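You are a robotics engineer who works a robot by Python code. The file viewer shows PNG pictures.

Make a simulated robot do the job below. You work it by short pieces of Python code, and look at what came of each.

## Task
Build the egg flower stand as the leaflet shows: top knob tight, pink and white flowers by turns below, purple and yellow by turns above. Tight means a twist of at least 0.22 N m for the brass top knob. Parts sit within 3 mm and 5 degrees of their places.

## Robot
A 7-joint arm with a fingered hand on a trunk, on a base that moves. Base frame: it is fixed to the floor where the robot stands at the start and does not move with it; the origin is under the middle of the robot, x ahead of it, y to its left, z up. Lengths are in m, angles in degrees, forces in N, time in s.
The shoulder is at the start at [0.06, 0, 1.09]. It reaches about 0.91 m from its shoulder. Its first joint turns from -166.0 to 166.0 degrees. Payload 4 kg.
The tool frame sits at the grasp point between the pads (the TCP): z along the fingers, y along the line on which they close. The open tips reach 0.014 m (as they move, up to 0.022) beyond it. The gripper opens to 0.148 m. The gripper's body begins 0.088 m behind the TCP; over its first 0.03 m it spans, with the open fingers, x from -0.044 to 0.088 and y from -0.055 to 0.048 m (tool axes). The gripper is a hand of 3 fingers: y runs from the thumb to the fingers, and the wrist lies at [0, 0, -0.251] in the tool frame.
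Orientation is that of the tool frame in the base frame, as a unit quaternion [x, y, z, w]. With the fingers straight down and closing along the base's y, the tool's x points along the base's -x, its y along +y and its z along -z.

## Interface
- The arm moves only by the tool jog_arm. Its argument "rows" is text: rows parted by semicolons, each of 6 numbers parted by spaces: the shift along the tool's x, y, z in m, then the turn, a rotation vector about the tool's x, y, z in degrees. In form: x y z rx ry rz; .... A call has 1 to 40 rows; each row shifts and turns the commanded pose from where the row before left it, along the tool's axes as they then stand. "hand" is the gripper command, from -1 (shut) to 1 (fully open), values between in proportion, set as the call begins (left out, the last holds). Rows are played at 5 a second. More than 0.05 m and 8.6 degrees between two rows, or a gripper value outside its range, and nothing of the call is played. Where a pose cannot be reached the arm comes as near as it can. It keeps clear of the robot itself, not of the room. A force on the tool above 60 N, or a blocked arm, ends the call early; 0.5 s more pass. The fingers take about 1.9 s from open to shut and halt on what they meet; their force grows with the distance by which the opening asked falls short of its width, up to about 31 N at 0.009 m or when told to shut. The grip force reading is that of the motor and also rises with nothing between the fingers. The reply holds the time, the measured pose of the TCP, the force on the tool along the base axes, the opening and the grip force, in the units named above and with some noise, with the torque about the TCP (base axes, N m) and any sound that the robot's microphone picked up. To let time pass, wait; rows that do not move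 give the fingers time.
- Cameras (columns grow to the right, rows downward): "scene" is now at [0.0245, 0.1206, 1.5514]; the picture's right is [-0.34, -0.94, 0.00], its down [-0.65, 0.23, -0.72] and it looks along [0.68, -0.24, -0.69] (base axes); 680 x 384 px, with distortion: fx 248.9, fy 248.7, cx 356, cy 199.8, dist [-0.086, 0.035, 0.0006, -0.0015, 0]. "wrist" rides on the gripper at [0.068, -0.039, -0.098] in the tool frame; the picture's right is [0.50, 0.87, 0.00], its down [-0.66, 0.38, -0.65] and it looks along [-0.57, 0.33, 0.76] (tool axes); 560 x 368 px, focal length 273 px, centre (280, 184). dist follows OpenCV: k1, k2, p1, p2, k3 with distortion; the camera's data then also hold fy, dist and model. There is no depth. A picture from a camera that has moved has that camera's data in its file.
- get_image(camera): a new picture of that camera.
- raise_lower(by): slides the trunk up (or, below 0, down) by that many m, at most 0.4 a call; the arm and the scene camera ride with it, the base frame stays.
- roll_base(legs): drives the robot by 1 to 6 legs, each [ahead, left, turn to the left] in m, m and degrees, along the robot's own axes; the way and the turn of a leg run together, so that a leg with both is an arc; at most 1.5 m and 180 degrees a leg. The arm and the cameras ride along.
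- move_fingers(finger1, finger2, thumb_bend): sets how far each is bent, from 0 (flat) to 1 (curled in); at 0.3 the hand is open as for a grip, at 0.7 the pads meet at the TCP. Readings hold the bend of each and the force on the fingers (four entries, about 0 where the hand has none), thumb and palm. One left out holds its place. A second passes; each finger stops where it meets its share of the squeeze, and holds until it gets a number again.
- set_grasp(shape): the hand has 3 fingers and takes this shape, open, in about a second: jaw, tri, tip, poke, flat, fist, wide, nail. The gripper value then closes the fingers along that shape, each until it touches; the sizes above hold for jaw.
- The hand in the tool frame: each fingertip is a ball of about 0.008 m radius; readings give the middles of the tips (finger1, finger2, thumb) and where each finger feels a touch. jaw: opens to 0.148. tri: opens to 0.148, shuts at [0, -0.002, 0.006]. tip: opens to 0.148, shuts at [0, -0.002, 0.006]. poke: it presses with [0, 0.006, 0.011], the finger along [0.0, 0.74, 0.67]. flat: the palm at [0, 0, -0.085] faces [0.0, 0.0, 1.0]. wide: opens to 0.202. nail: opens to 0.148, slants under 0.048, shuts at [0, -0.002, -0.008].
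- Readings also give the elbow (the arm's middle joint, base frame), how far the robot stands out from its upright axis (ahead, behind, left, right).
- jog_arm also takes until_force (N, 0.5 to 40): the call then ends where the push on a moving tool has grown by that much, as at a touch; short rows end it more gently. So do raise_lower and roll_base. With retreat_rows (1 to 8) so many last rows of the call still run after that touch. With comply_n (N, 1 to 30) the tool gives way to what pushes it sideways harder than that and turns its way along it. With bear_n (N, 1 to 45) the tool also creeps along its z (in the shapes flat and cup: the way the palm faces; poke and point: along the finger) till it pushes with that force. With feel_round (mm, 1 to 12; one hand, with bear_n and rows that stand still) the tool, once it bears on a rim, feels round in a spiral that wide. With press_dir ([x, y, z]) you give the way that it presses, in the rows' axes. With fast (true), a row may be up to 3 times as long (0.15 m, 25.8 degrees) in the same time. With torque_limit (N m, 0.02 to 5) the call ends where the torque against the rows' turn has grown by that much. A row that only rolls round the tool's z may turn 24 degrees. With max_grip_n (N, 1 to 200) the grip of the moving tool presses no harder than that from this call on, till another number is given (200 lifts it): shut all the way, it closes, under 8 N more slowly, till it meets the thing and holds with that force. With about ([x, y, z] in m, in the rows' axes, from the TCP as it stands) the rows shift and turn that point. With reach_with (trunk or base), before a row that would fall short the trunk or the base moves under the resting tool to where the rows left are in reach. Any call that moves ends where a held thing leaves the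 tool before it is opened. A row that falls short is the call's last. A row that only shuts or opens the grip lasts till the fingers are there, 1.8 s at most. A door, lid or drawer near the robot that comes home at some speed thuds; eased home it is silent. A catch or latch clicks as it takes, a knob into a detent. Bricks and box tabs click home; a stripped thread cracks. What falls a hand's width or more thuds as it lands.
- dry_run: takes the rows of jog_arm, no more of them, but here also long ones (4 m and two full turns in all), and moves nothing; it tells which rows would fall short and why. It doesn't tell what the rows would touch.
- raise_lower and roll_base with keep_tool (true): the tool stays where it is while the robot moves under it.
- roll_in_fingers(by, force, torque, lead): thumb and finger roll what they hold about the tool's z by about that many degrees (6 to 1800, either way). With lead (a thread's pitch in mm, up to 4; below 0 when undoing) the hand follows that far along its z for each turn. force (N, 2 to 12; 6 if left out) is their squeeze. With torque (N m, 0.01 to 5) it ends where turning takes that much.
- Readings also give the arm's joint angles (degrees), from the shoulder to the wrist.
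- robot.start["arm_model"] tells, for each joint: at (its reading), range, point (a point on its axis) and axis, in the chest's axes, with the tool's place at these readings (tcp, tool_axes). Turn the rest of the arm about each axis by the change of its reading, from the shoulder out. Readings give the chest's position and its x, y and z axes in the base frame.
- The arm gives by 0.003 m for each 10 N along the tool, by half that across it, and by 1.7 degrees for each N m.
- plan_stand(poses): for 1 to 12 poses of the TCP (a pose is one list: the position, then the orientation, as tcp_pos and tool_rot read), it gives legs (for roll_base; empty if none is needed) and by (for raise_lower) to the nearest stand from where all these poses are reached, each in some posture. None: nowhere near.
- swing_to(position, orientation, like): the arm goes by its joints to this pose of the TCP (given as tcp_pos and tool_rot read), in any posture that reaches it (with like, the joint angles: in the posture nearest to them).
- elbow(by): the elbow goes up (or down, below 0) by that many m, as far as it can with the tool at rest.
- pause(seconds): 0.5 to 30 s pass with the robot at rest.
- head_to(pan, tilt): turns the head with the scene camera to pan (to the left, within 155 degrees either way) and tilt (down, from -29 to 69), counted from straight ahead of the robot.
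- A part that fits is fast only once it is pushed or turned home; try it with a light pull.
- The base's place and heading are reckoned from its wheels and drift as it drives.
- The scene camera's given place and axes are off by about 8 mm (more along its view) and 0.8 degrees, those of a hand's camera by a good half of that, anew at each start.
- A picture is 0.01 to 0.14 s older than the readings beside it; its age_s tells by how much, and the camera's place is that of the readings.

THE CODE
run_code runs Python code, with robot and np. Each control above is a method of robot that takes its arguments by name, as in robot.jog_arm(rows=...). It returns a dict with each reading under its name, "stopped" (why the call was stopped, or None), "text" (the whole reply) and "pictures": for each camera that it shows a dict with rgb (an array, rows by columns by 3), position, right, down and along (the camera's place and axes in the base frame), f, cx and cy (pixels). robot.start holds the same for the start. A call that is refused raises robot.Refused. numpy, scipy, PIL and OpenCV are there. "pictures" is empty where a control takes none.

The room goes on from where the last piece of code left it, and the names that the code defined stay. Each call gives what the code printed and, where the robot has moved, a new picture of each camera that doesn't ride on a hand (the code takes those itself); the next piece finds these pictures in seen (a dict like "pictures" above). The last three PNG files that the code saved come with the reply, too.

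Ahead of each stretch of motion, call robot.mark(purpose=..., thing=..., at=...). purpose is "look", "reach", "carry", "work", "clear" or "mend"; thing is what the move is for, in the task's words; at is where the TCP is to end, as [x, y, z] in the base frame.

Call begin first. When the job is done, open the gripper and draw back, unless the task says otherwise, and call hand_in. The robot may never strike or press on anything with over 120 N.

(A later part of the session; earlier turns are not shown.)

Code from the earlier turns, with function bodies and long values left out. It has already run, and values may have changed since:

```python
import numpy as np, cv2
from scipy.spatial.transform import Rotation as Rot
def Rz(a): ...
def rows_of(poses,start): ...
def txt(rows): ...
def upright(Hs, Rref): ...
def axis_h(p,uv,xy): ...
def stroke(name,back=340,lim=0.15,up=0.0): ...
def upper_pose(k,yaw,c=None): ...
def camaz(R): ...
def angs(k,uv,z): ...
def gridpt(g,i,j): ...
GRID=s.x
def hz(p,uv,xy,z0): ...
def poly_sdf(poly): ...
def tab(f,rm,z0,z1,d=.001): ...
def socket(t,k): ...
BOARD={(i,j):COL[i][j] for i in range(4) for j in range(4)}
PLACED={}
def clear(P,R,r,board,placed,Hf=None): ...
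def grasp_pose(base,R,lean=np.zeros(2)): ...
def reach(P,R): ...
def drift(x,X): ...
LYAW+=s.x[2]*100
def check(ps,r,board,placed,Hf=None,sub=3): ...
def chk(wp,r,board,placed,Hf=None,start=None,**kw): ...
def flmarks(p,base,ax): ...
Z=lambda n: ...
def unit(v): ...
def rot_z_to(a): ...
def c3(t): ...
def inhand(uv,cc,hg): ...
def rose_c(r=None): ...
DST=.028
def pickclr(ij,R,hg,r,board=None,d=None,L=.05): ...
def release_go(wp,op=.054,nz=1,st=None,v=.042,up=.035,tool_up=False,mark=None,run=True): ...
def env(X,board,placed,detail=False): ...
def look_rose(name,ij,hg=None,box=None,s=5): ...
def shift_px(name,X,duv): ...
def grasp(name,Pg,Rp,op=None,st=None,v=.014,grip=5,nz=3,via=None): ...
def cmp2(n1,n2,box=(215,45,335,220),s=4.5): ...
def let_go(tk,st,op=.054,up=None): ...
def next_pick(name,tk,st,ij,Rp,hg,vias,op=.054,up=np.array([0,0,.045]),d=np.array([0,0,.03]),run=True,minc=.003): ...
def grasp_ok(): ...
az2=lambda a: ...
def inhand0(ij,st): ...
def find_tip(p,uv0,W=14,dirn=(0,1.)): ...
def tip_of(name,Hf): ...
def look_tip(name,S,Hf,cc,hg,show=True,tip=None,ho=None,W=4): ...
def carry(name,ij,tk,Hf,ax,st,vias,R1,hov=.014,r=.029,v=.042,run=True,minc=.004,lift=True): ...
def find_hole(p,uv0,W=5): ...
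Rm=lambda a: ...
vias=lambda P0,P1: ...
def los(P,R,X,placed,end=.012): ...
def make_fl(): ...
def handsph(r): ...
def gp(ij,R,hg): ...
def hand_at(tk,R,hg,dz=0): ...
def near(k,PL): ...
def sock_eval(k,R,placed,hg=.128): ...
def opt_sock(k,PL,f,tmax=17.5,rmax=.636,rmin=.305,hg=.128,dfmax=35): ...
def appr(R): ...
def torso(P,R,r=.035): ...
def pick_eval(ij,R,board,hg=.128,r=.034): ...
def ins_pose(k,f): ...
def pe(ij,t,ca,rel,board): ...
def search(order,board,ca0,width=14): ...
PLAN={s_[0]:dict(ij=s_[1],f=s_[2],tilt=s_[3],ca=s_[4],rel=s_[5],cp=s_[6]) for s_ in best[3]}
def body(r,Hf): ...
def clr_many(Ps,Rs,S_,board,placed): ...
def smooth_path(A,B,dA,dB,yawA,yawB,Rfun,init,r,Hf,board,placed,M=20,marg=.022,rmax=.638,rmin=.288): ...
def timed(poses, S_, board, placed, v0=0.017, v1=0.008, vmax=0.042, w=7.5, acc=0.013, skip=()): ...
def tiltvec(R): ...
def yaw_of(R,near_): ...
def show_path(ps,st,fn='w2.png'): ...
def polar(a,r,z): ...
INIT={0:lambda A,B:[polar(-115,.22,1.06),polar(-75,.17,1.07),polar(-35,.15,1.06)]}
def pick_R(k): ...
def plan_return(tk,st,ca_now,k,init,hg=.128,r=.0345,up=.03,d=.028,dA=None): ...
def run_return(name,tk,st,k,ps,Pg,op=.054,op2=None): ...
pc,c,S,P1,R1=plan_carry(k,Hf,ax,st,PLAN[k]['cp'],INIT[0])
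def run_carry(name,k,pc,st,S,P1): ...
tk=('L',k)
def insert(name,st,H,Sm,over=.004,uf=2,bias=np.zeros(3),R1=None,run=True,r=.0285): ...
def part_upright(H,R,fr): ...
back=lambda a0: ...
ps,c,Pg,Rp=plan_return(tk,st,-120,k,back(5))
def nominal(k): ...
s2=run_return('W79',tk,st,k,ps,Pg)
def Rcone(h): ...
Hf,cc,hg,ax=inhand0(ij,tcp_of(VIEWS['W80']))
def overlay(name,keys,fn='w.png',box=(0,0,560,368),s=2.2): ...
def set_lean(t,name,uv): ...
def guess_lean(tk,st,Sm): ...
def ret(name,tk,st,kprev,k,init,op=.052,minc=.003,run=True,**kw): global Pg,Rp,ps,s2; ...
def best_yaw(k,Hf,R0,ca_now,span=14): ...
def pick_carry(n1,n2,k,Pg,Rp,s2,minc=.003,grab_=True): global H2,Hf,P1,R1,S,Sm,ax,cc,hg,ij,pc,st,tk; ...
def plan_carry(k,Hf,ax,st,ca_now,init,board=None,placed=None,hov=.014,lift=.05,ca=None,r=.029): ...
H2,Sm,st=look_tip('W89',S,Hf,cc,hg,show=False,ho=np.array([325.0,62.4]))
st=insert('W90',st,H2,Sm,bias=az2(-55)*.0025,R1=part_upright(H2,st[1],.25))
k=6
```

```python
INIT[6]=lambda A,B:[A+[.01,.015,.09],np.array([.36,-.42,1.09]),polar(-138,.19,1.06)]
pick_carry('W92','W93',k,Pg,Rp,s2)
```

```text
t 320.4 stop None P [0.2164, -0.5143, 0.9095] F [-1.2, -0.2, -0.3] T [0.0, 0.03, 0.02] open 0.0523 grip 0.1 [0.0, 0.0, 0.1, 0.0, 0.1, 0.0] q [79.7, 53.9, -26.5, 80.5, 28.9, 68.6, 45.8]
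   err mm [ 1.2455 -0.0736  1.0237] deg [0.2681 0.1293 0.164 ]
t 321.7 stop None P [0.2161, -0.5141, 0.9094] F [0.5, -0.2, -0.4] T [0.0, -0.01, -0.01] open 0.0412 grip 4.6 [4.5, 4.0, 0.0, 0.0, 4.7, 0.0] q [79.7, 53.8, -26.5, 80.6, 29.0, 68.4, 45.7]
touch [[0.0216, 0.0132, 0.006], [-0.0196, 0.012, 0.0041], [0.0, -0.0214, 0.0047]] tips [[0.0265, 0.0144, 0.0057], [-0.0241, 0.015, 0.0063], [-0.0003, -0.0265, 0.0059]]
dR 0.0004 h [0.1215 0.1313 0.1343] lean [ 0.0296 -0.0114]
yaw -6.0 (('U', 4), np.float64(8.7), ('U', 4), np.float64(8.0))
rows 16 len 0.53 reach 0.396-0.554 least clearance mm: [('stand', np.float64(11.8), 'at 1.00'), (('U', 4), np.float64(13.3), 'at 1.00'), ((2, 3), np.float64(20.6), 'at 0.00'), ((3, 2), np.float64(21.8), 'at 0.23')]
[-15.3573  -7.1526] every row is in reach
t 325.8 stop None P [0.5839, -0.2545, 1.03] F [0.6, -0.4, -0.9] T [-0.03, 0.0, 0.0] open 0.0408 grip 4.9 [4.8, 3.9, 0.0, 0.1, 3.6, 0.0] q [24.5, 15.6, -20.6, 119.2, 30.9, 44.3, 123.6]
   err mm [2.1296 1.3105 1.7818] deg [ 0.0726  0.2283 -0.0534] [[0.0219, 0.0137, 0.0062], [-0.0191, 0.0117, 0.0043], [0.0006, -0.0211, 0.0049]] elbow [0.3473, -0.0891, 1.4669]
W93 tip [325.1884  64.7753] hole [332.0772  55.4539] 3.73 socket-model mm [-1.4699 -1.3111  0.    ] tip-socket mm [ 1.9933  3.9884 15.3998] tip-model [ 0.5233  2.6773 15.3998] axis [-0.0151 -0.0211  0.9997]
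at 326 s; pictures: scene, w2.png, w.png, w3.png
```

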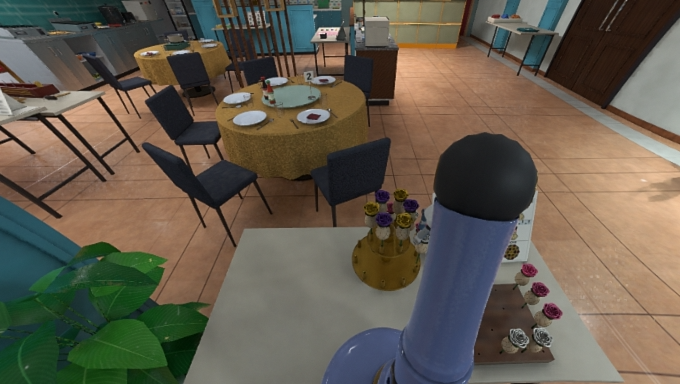

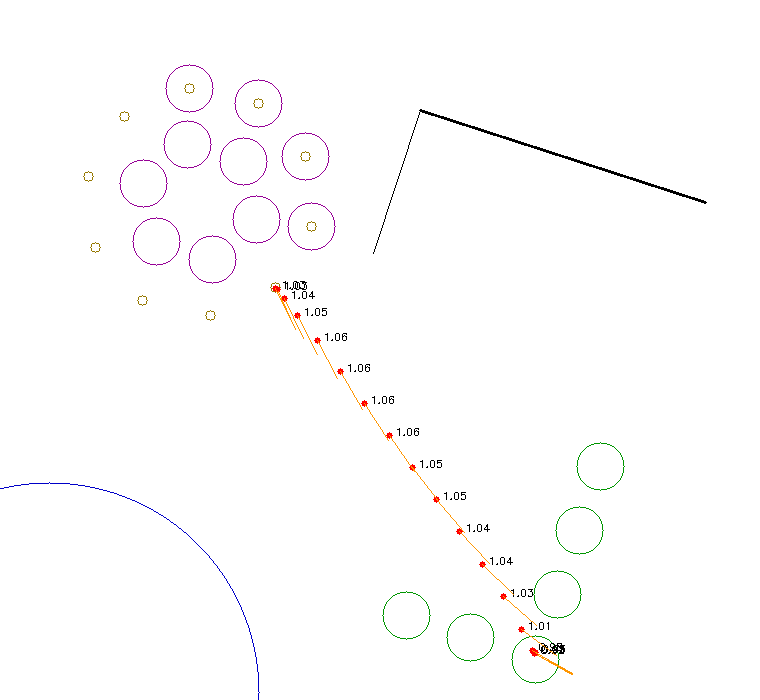

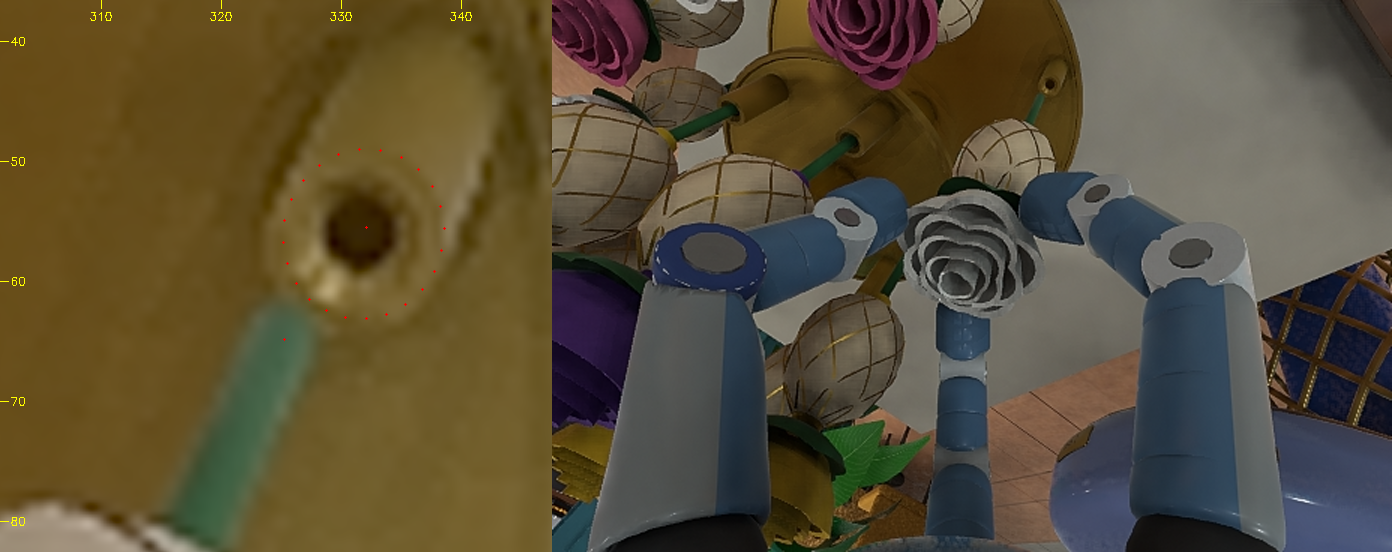

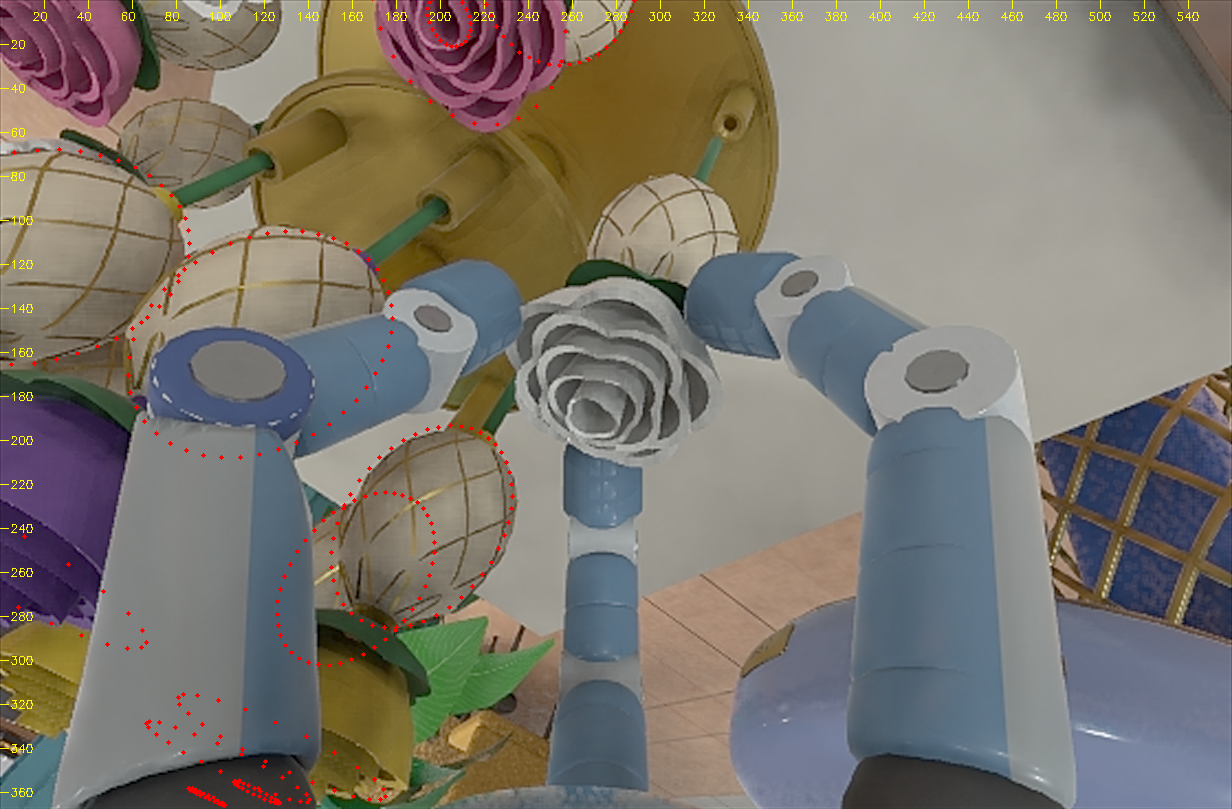

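```python
H2,Sm,st=look_tip('W93',S,Hf,cc,hg,show=False,ho=np.array([331.6,55.6]))
st=insert('W94',st,H2,Sm,bias=az2(-65)*.003,R1=part_upright(H2,st[1],.25));cmp2('W93','W94',box=(230,30,350,220))
```

```text
W93 tip [325.1884  64.7753] hole [331.6  55.6] 0 socket-model mm [-1.1283 -1.0071  0.    ] tip-socket mm [ 1.6516  3.6845 15.3998] tip-model [ 0.5233  2.6773 15.3998] axis [-0.0151 -0.0211  0.9997]
hand clearance on the way in [(('L', 7), np.float64(6.0), 11), (('U', 4), np.float64(11.3), 9), (('U', 3), np.float64(22.1), 0)]
t 328.9 stop stopped in row 12: the force on the tool changed by as much as was asked; the commanded pose now lies on the row's line, as far along as the tool got P [0.5841, -0.2583, 0.9771] F [-0.6, 0.5, -0.3] T [0.0, 0.06, 0.01] open 0.0409 grip 5.2 [5.2, 4.1, 0.1, 0.0, 3.5, 0.0] q [27.3, 22.0, -18.0, 121.0, 37.8, 38.0, 115.8]
h0-socket mm [ 2.3916 -0.8472 -8.2299] (seated: -7.8) rose offset [ 0.4557 -3.3764] [[0.0201, 0.0133, 0.0049], [-0.0189, 0.0125, 0.004], [0.0, -0.0219, 0.0041]]
at 329 s; pictures: scene, w.png
```

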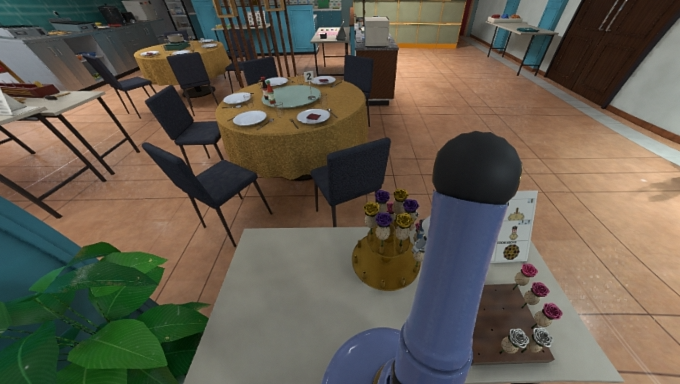

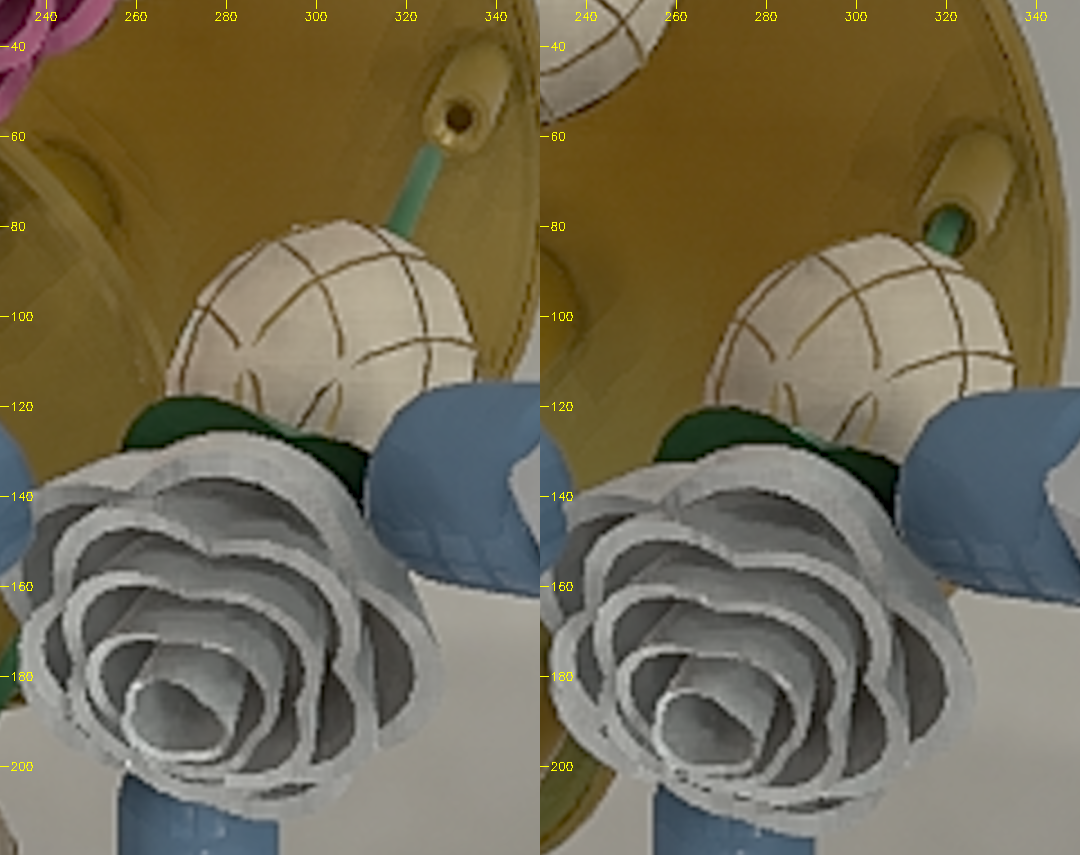

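```python
guess_lean(tk,st,Sm);k=1;PL=dict(PLACED);PL[tk]='x'
left=lambda a1:(lambda A,B:[A+[0,.02,.09],np.array([.42,-.36,1.1])]+[polar(a,.17,1.07) for a in np.arange(200,a1+20,-35)])
INIT[1]=left(41)
for cp in(-260,-190,-140):
    PLAN[1]['cp']=cp;Hn,an,sn=nominal(1);print(cp,pick_eval(PLAN[1]['ij'],sn[1],BOARD))
    pc,c2,S_,P1,R1=plan_carry(k,Hn,an,sn,cp,INIT[k],placed=PL);show_path(pc,sn,'p%d.png'%-cp)
```

```text
-260 (np.float64(0.024347289340704674), np.float64(0.5991854234051621), np.float64(0.3227330430132034))
rows 24 len 0.87 reach 0.419-0.601 least clearance mm: [(('U', 0), np.float64(10.9), 'at 1.00'), ('stand', np.float64(11.8), 'at 1.00'), (('U', 1), np.float64(21.5), 'at 0.81'), (('U', 2), np.float64(21.7), 'at 0.70')]
-190 (np.float64(-0.006650477094616718), np.float64(0.5174948319647805), np.float64(0.28865163682973805))
rows 24 len 0.87 reach 0.381-0.589 least clearance mm: [((1, 3), np.float64(10.2), 'at 0.00'), (('U', 0), np.float64(10.9), 'at 1.00'), ('stand', np.float64(11.8), 'at 1.00'), (('U', 2), np.float64(21.6), 'at 0.69')]
-140 (np.float64(0.025658879049450654), np.float64(0.5083532834130922), np.float64(0.2767555024456487))
rows 24 len 0.87 reach 0.350-0.587 least clearance mm: [(('U', 0), np.float64(10.9), 'at 1.00'), ('stand', np.float64(11.8), 'at 1.00'), (('U', 1), np.float64(21.8), 'at 0.84'), (('U', 2), np.float64(22.4), 'at 0.69')]
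at 329 s; pictures: p260.png, p190.png, p140.png
```

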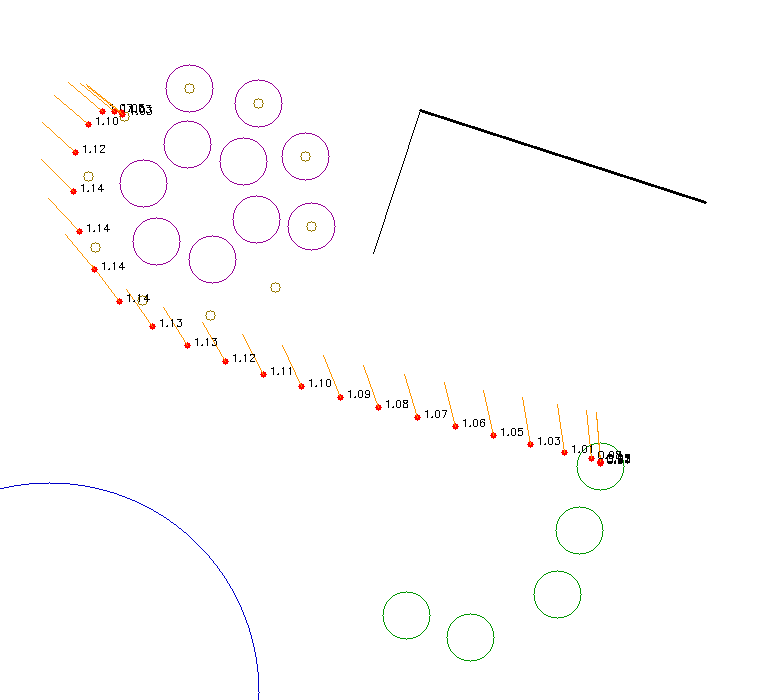

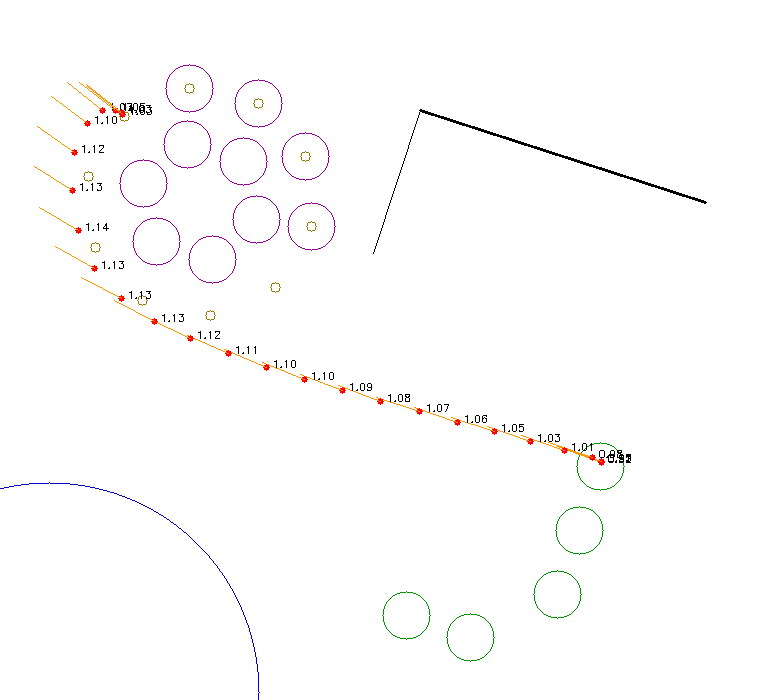

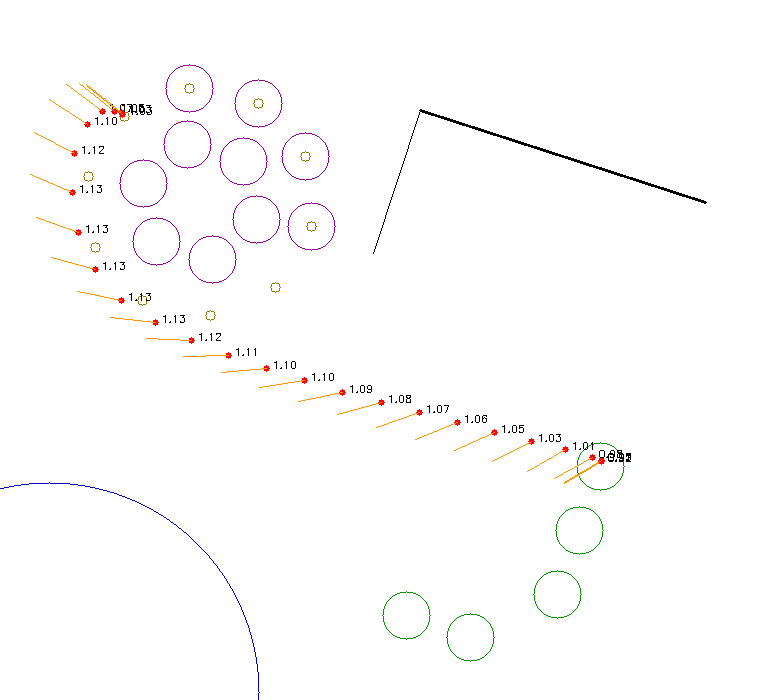

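```python
PLAN[1]['cp']=-260;Hn,an,sn=nominal(1)
pc,c2,S_,P1,R1=plan_carry(k,Hn,an,sn,-260,INIT[k],placed=PL)
t=robot.dry_run(rows=txt(rows_of([(st[0]+[-.05,-.05,.06],st[1]),(sn[0]+[0,0,.05],sn[1]),sn]+pc+[(P1-[0,0,.05],R1)],st)))['text'];print(t)
print([clear(st[0],st[1],op/2+.008,{},PLACED) for op in(.05,.052,.054)])
if t.startswith('every'): ret('W95',tk,st,6,1,lambda A,B:[A+[-.04,-.04,.02],(A+B)/2+[0,0,.04],B+[.0,.02,.05]],op=.052,minc=.002)
```

```text
rows 24 len 0.87 reach 0.419-0.601 least clearance mm: [(('U', 0), np.float64(10.9), 'at 1.00'), ('stand', np.float64(11.8), 'at 1.00'), (('U', 1), np.float64(21.5), 'at 0.81'), (('U', 2), np.float64(21.7), 'at 0.70')]
every row is in reach
fingertips at the last pose, as now bent (base frame): [[0.753, -0.132, 0.98], [0.732, -0.089, 0.973], [0.778, -0.094, 0.965]]
[(np.float64(0.0049346680262213945), ('L', 7), 25), (np.float64(0.004302038388061277), ('L', 7), 25), (np.float64(0.0036945477729330555), ('L', 7), 25)]
rows 13 len 0.42 reach 0.388-0.601 least clearance mm: [(('L', 6), np.float64(1.0), 'at 0.03'), (('L', 7), np.float64(4.3), 'at 0.00'), ((0, 3), np.float64(5.5), 'at 1.00'), (('U', 4), np.float64(11.6), 'at 0.01')]
every row is in reach 0.004302038388061235
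t 330.2 stop None P [0.5852, -0.2576, 0.9772] F [-0.2, 0.8, 0.2] T [-0.01, 0.01, 0.02] open 0.0513 grip 0.0 [0.1, 0.0, 0.0, 0.0, 0.0, 0.0] q [27.3, 22.0, -17.9, 121.1, 38.0, 37.9, 115.7]
t 333.3 stop None P [0.4125, -0.5807, 0.9378] F [-0.2, -0.5, -0.5] T [-0.01, -0.01, -0.02] open 0.0504 grip 0.1 [0.0, 0.0, 0.1, 0.0, 0.0, 0.1] q [46.9, 61.9, -36.9, 63.3, 14.9, 67.0, 125.3]
   err mm [ 0.936  -0.3884  1.6653]
to grasp [ 4.8506 -0.2691 29.4154]
at 333 s; pictures: scene, w2.png, w.png
```

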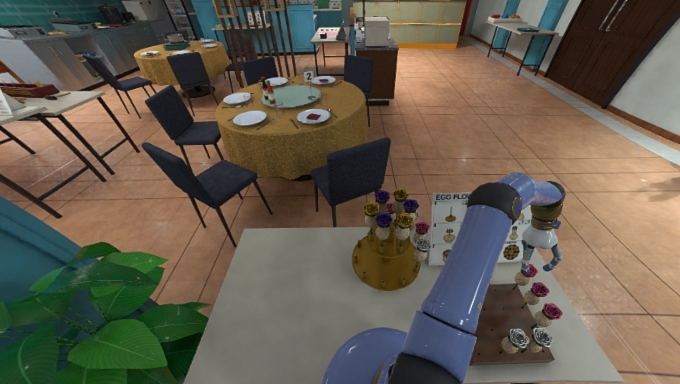

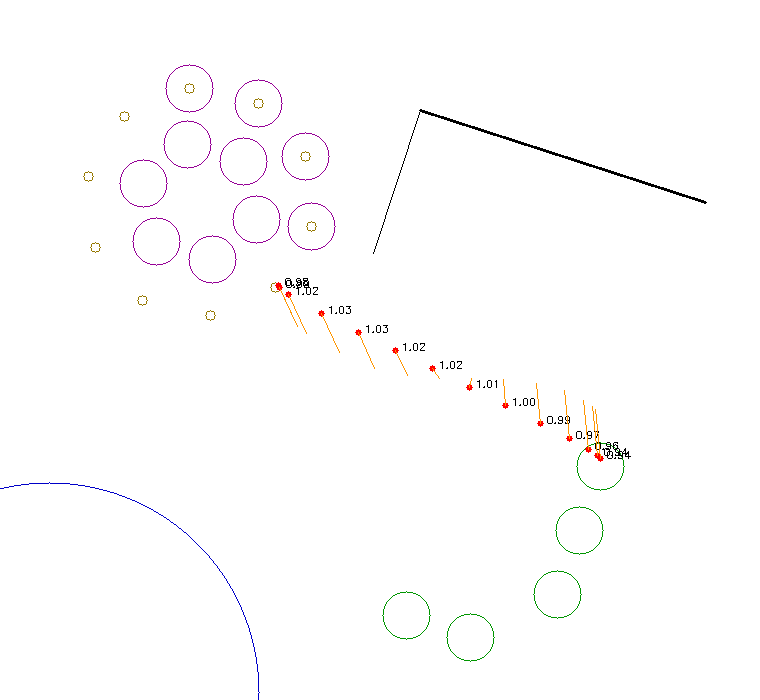

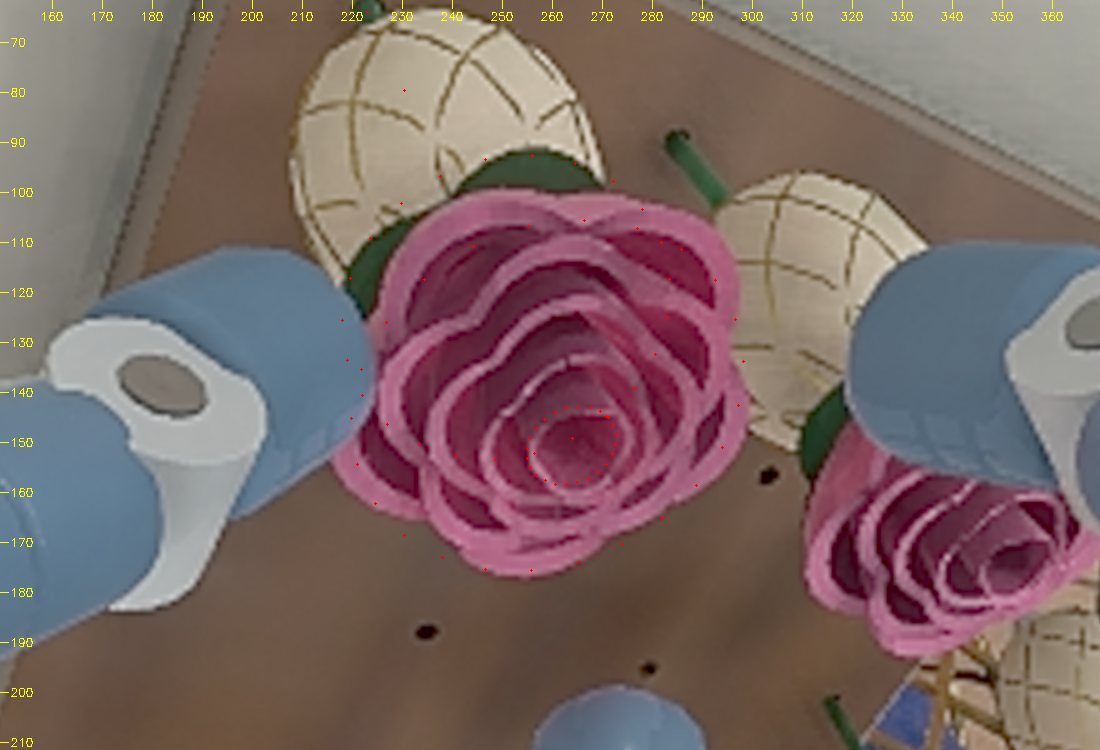

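```python
st=grasp('W96',Pg,Rp,op=.056,st=s2)
pick_carry('W96','W97',k,Pg,Rp,s2,grab_=False)
```

```text
t 334.5 stop None P [0.4076, -0.5807, 0.9083] F [-0.1, 0.6, 0.2] T [0.01, 0.0, 0.0] open 0.0542 grip 0.0 [0.0, 0.0, 0.0, 0.0, 0.0, 0.0] q [47.3, 64.4, -36.4, 64.2, 15.8, 63.9, 125.7]
   err mm [ 0.6903  0.0382 -0.2275] deg [-0.1543 -0.2124 -0.2129]
t 335.8 stop None P [0.4075, -0.5808, 0.9083] F [0.4, 0.5, -0.4] T [-0.03, 0.03, 0.03] open 0.0414 grip 5.0 [5.0, 4.9, 0.0, 0.0, 4.8, 0.1] q [47.3, 64.3, -36.4, 64.3, 15.8, 63.8, 125.7]
touch [[0.0202, 0.0128, 0.0061], [-0.0194, 0.0128, 0.0048], [-0.0004, -0.0219, 0.0058]] tips [[0.0249, 0.0148, 0.0066], [-0.0245, 0.0144, 0.0068], [0.0009, -0.028, 0.0061]]
dR 0.0003 h [0.1343 0.1298 0.1214] lean [0.0203 0.0041]
yaw 6.0 (('U', 0), np.float64(12.2), ('L', 0), np.float64(11.0))
rows 24 len 0.87 reach 0.417-0.600 least clearance mm: [('stand', np.float64(11.8), 'at 1.00'), (('U', 0), np.float64(16.2), 'at 1.00'), ((1, 3), np.float64(21.5), 'at 0.05'), (('U', 1), np.float64(21.6), 'at 0.81')]
[ 9.6989 15.0463] every row is in reach
t 341.4 stop None P [0.7556, -0.1014, 1.0292] F [-0.4, 0.5, -1.2] T [0.01, -0.01, 0.01] open 0.0407 grip 5.1 [5.0, 5.0, 0.0, 0.0, 3.6, 0.0] q [-11.3, 43.8, -20.6, 73.6, -1.6, 73.5, 144.4]
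   err mm [-0.7185 -0.0336  1.7952] deg [ 0.1121  0.3696 -0.1574] [[0.0202, 0.0136, 0.0064], [-0.0191, 0.0126, 0.005], [0.0001, -0.0216, 0.0062]] elbow [0.4959, 0.0063, 1.3696]
W97 tip [219.7026  71.5135] hole [220.0201  56.3363] 3.38 socket-model mm [-0.9493  0.355   0.    ] tip-socket mm [-4.4548  7.145  15.6371] tip-model [-5.4041  7.5    15.6371] axis [ 0.0417 -0.0261  0.9988]
at 341 s; pictures: scene, w2.png, w.png, w3.png
```

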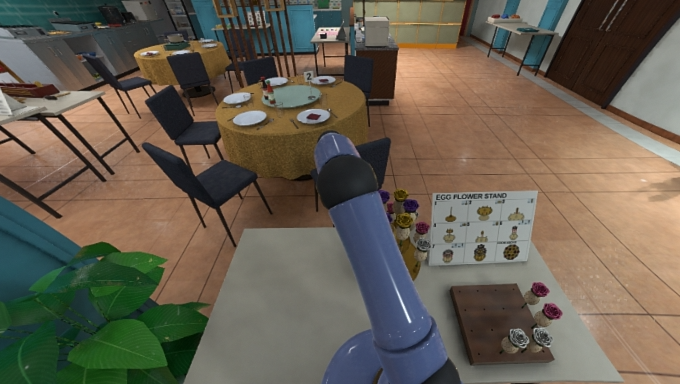

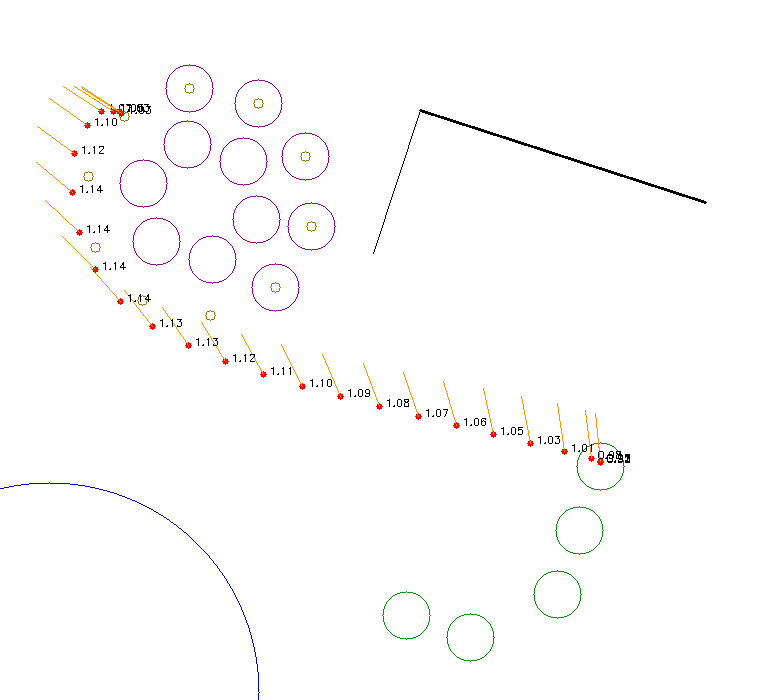

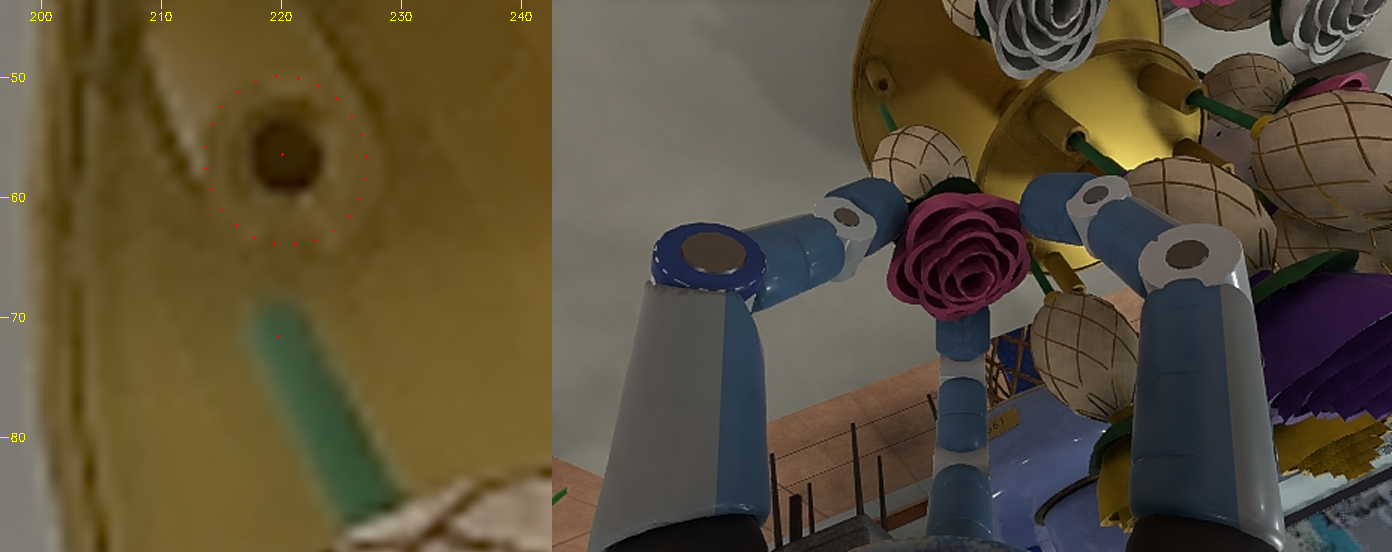

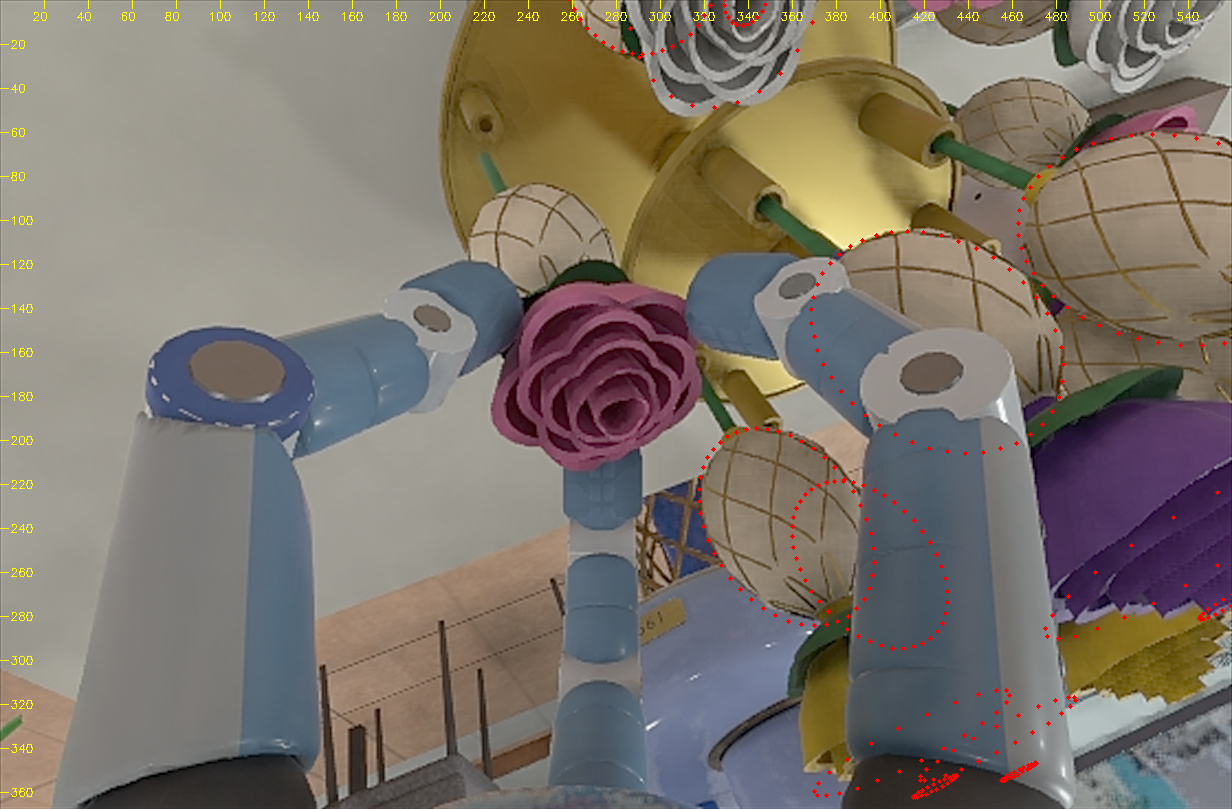

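```python
H2,Sm,st=look_tip('W97',S,Hf,cc,hg,show=False,ho=np.array([220.4,56.4]))
st=insert('W98',st,H2,Sm,bias=az2(-5)*.0025,R1=part_upright(H2,st[1],.65));cmp2('W97','W98',box=(195,30,315,220))
```

```text
W97 tip [219.7026  71.5135] hole [220.4  56.4] 0 socket-model mm [-1.1917  0.0965  0.    ] tip-socket mm [-4.2124  7.4035 15.6371] tip-model [-5.4041  7.5    15.6371] axis [ 0.0417 -0.0261  0.9988]
hand clearance on the way in [(('L', 0), np.float64(11.3), 11), (('U', 0), np.float64(11.9), 4), (('U', 1), np.float64(22.1), 1)]
t 344.5 stop stopped in row 12: the force on the tool changed by as much as was asked; the commanded pose now lies on the row's line, as far along as the tool got P [0.756, -0.1051, 0.978] F [-1.0, -0.5, 1.3] T [-0.03, 0.02, 0.01] open 0.0406 grip 5.1 [5.5, 4.8, 0.0, 0.0, 3.4, 0.0] q [-11.8, 46.6, -20.8, 78.3, -1.1, 64.7, 145.8]
h0-socket mm [ 1.6324  1.0931 -6.7991] (seated: -7.8) rose offset [ 3.3063 -0.8607] [[0.0197, 0.0144, 0.0055], [-0.0185, 0.0142, 0.005], [0.0004, -0.0207, 0.0057]]
at 344 s; pictures: scene, w.png
```

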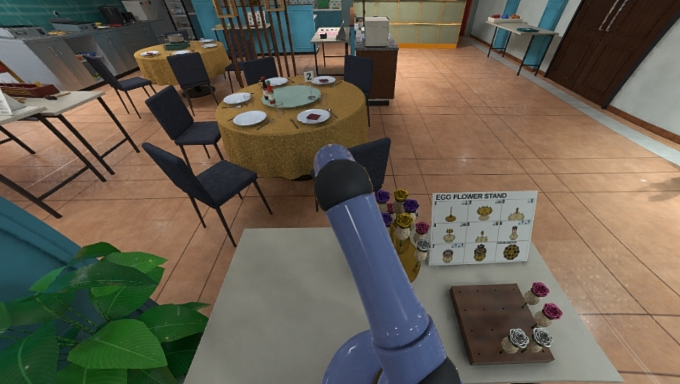

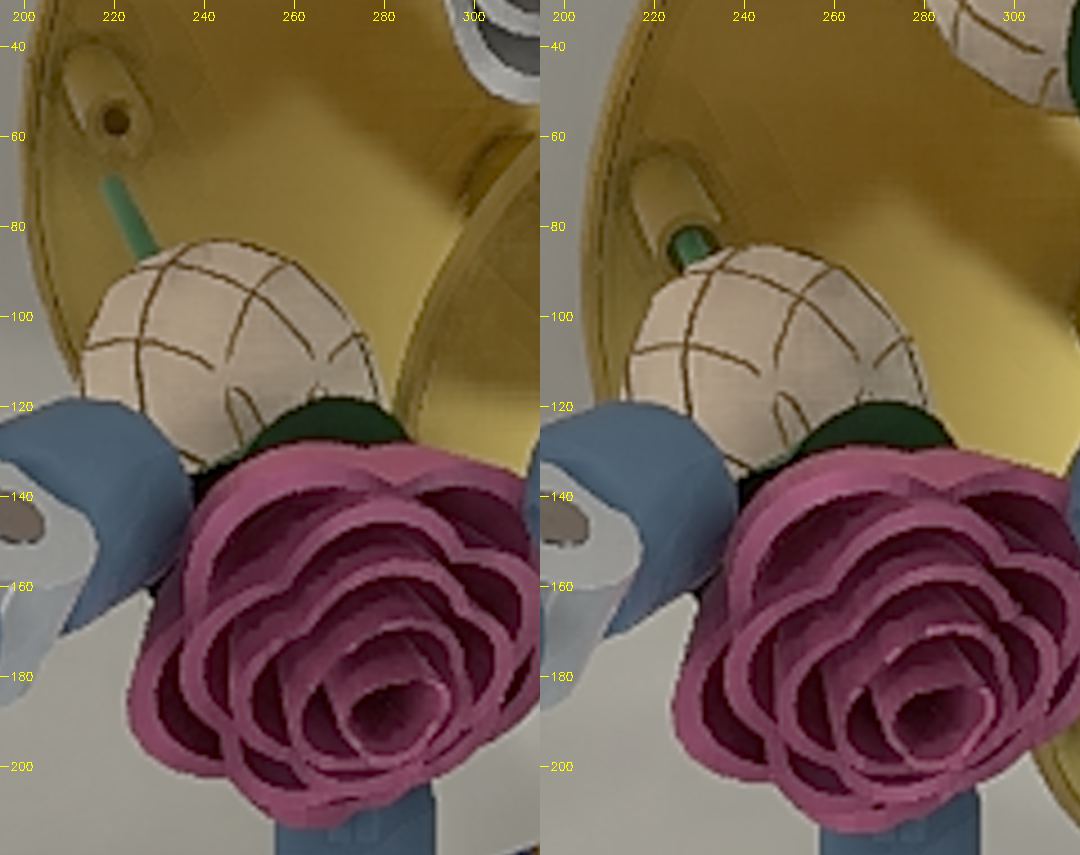

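```python
guess_lean(tk,st,Sm);k=2
ret('W99',tk,st,1,2,lambda A,B:[A+[.005,.025,.07],polar(80,.11,1.15),polar(190,.11,1.16),np.array([.38,-.34,1.08]),B+[.01,.01,.05]],op=.054,minc=.003)
```

```text
rows 23 len 0.84 reach 0.348-0.575 least clearance mm: [(('L', 1), np.float64(3.6), 'at 0.02'), ((3, 2), np.float64(6.5), 'at 1.00'), (('L', 0), np.float64(8.6), 'at 0.00'), (('U', 0), np.float64(12.6), 'at 0.00')]
every row is in reach 0.006489662699774985
t 345.6 stop None P [0.756, -0.1051, 0.9778] F [-0.4, -0.3, -0.1] T [0.01, 0.03, -0.02] open 0.0538 grip 0.0 [0.0, 0.0, 0.0, 0.1, 0.1, 0.0] q [-11.8, 46.6, -20.8, 78.4, -1.1, 64.6, 145.7]
t 350.7 stop None P [0.2387, -0.4494, 0.9355] F [0.4, -0.1, -0.1] T [0.0, -0.01, -0.02] open 0.0539 grip 0.0 [0.1, 0.0, 0.0, 0.0, 0.1, 0.1] q [50.6, 30.6, -35.9, 124.8, 8.0, 18.8, 71.4]
   err mm [-0.1688 -1.1167 -0.6565]
to grasp [ 3.2381  1.0665 27.7304]
at 351 s; pictures: scene, w2.png, w.png
```

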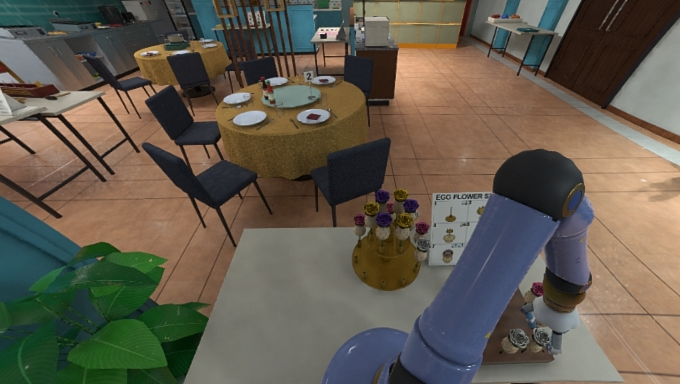

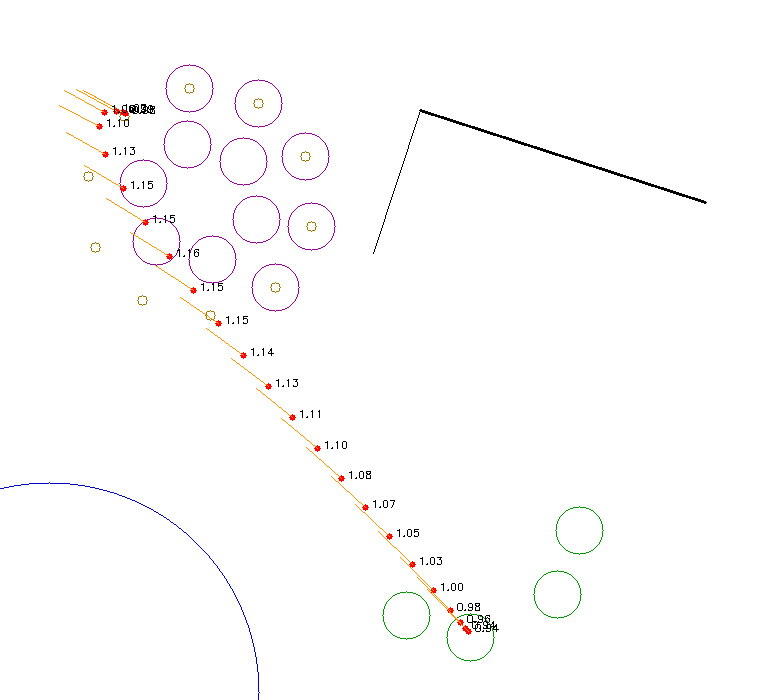

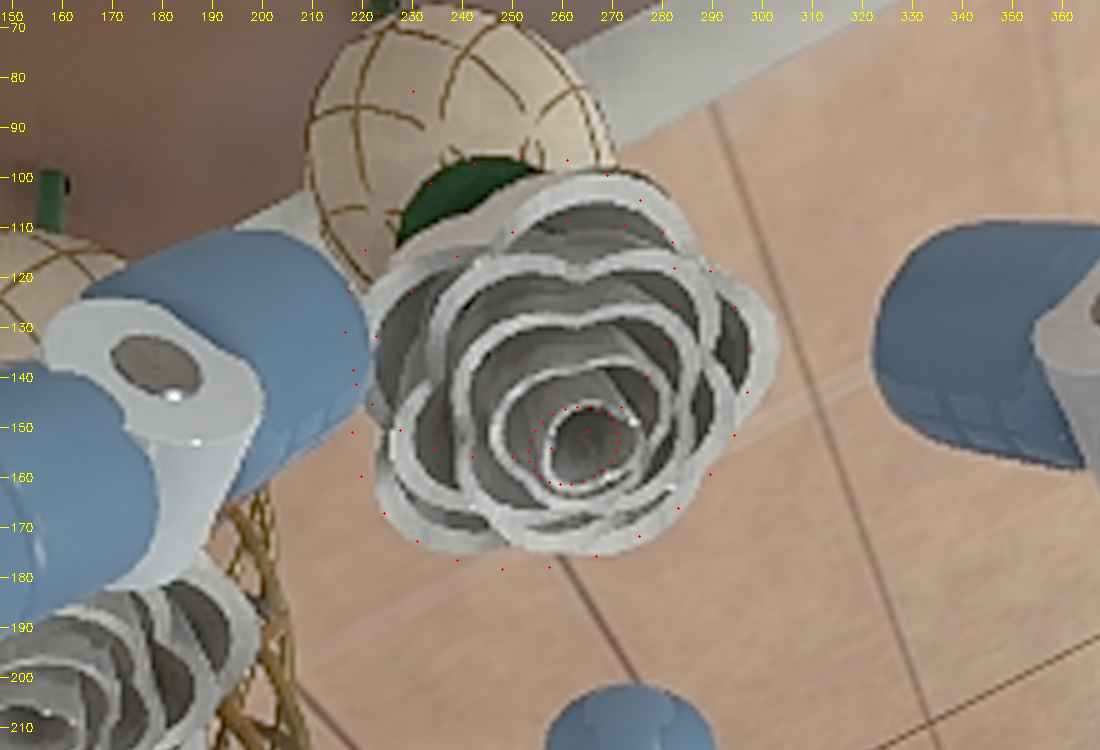

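```python
d=shift_px('W99',gridpt(GRID,*PLAN[k]['ij'])+[0,0,.137],(2.3,0))
INIT[2]=lambda A,B:[A+[.01,.0,.09],np.array([.37,-.35,1.1])]+[polar(a,.16,1.1) for a in (195,160,125,95)]
pick_carry('W100','W101',k,Pg+d,Rp,s2)
```

```text
t 352.1 stop None P [0.2351, -0.4517, 0.9074] F [0.5, 0.0, -0.5] T [0.01, -0.02, 0.0] open 0.0539 grip 0.1 [0.0, 0.0, 0.1, 0.0, 0.0, 0.0] q [54.3, 34.5, -32.2, 124.7, 10.3, 14.6, 70.2]
   err mm [ 0.4383  0.5138 -1.1063] deg [ 0.0111  0.0364 -0.1403]
t 353.5 stop None P [0.2353, -0.4517, 0.9072] F [0.6, -0.3, 0.3] T [0.02, -0.02, 0.01] open 0.0412 grip 5.0 [4.7, 4.5, 0.0, 0.0, 4.5, 0.0] q [54.4, 34.4, -32.1, 124.7, 10.3, 14.6, 70.1]
touch [[0.0204, 0.0121, 0.0068], [-0.0192, 0.0111, 0.0043], [0.0, -0.023, 0.0061]] tips [[0.0245, 0.0141, 0.0061], [-0.0255, 0.014, 0.0067], [-0.0003, -0.029, 0.0064]]
dR 0.0004 h [0.1329 0.1298 0.121 ] lean [ 0.0279 -0.0091]
yaw 6.0 (('U', 1), np.float64(8.8), ('L', 1), np.float64(9.8))
rows 22 len 0.77 reach 0.310-0.466 least clearance mm: [(('U', 1), np.float64(10.4), 'at 1.00'), ('stand', np.float64(11.8), 'at 1.00'), ((3, 1), np.float64(21.3), 'at 0.17'), (('U', 2), np.float64(21.6), 'at 0.78')]
[-2.3872 17.3484] every row is in reach
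t 358.7 stop None P [0.6912, -0.067, 1.0288] F [-0.6, 0.1, -0.7] T [-0.01, 0.01, 0.0] open 0.0416 grip 5.4 [4.2, 3.9, 0.1, 0.0, 3.8, 0.0] q [-9.3, 24.1, -5.6, 105.3, -19.9, 51.3, 128.9]
   err mm [-0.4137 -1.5498  1.4861] deg [-0.2253 -0.1186 -0.2288] [[0.02, 0.0125, 0.0067], [-0.0199, 0.0115, 0.0044], [0.0001, -0.0217, 0.0057]] elbow [0.4081, -0.0078, 1.4446]
W101 tip [220.288   69.7975] hole [219.4527  62.191 ] 3.22 socket-model mm [-1.901  -0.4846  0.    ] tip-socket mm [-1.5699  1.8472 15.4838] tip-model [-3.4709  1.3626 15.4838] axis [0.0171 0.0046 0.9998]
at 359 s; pictures: scene, w2.png, w.png, w3.png
```

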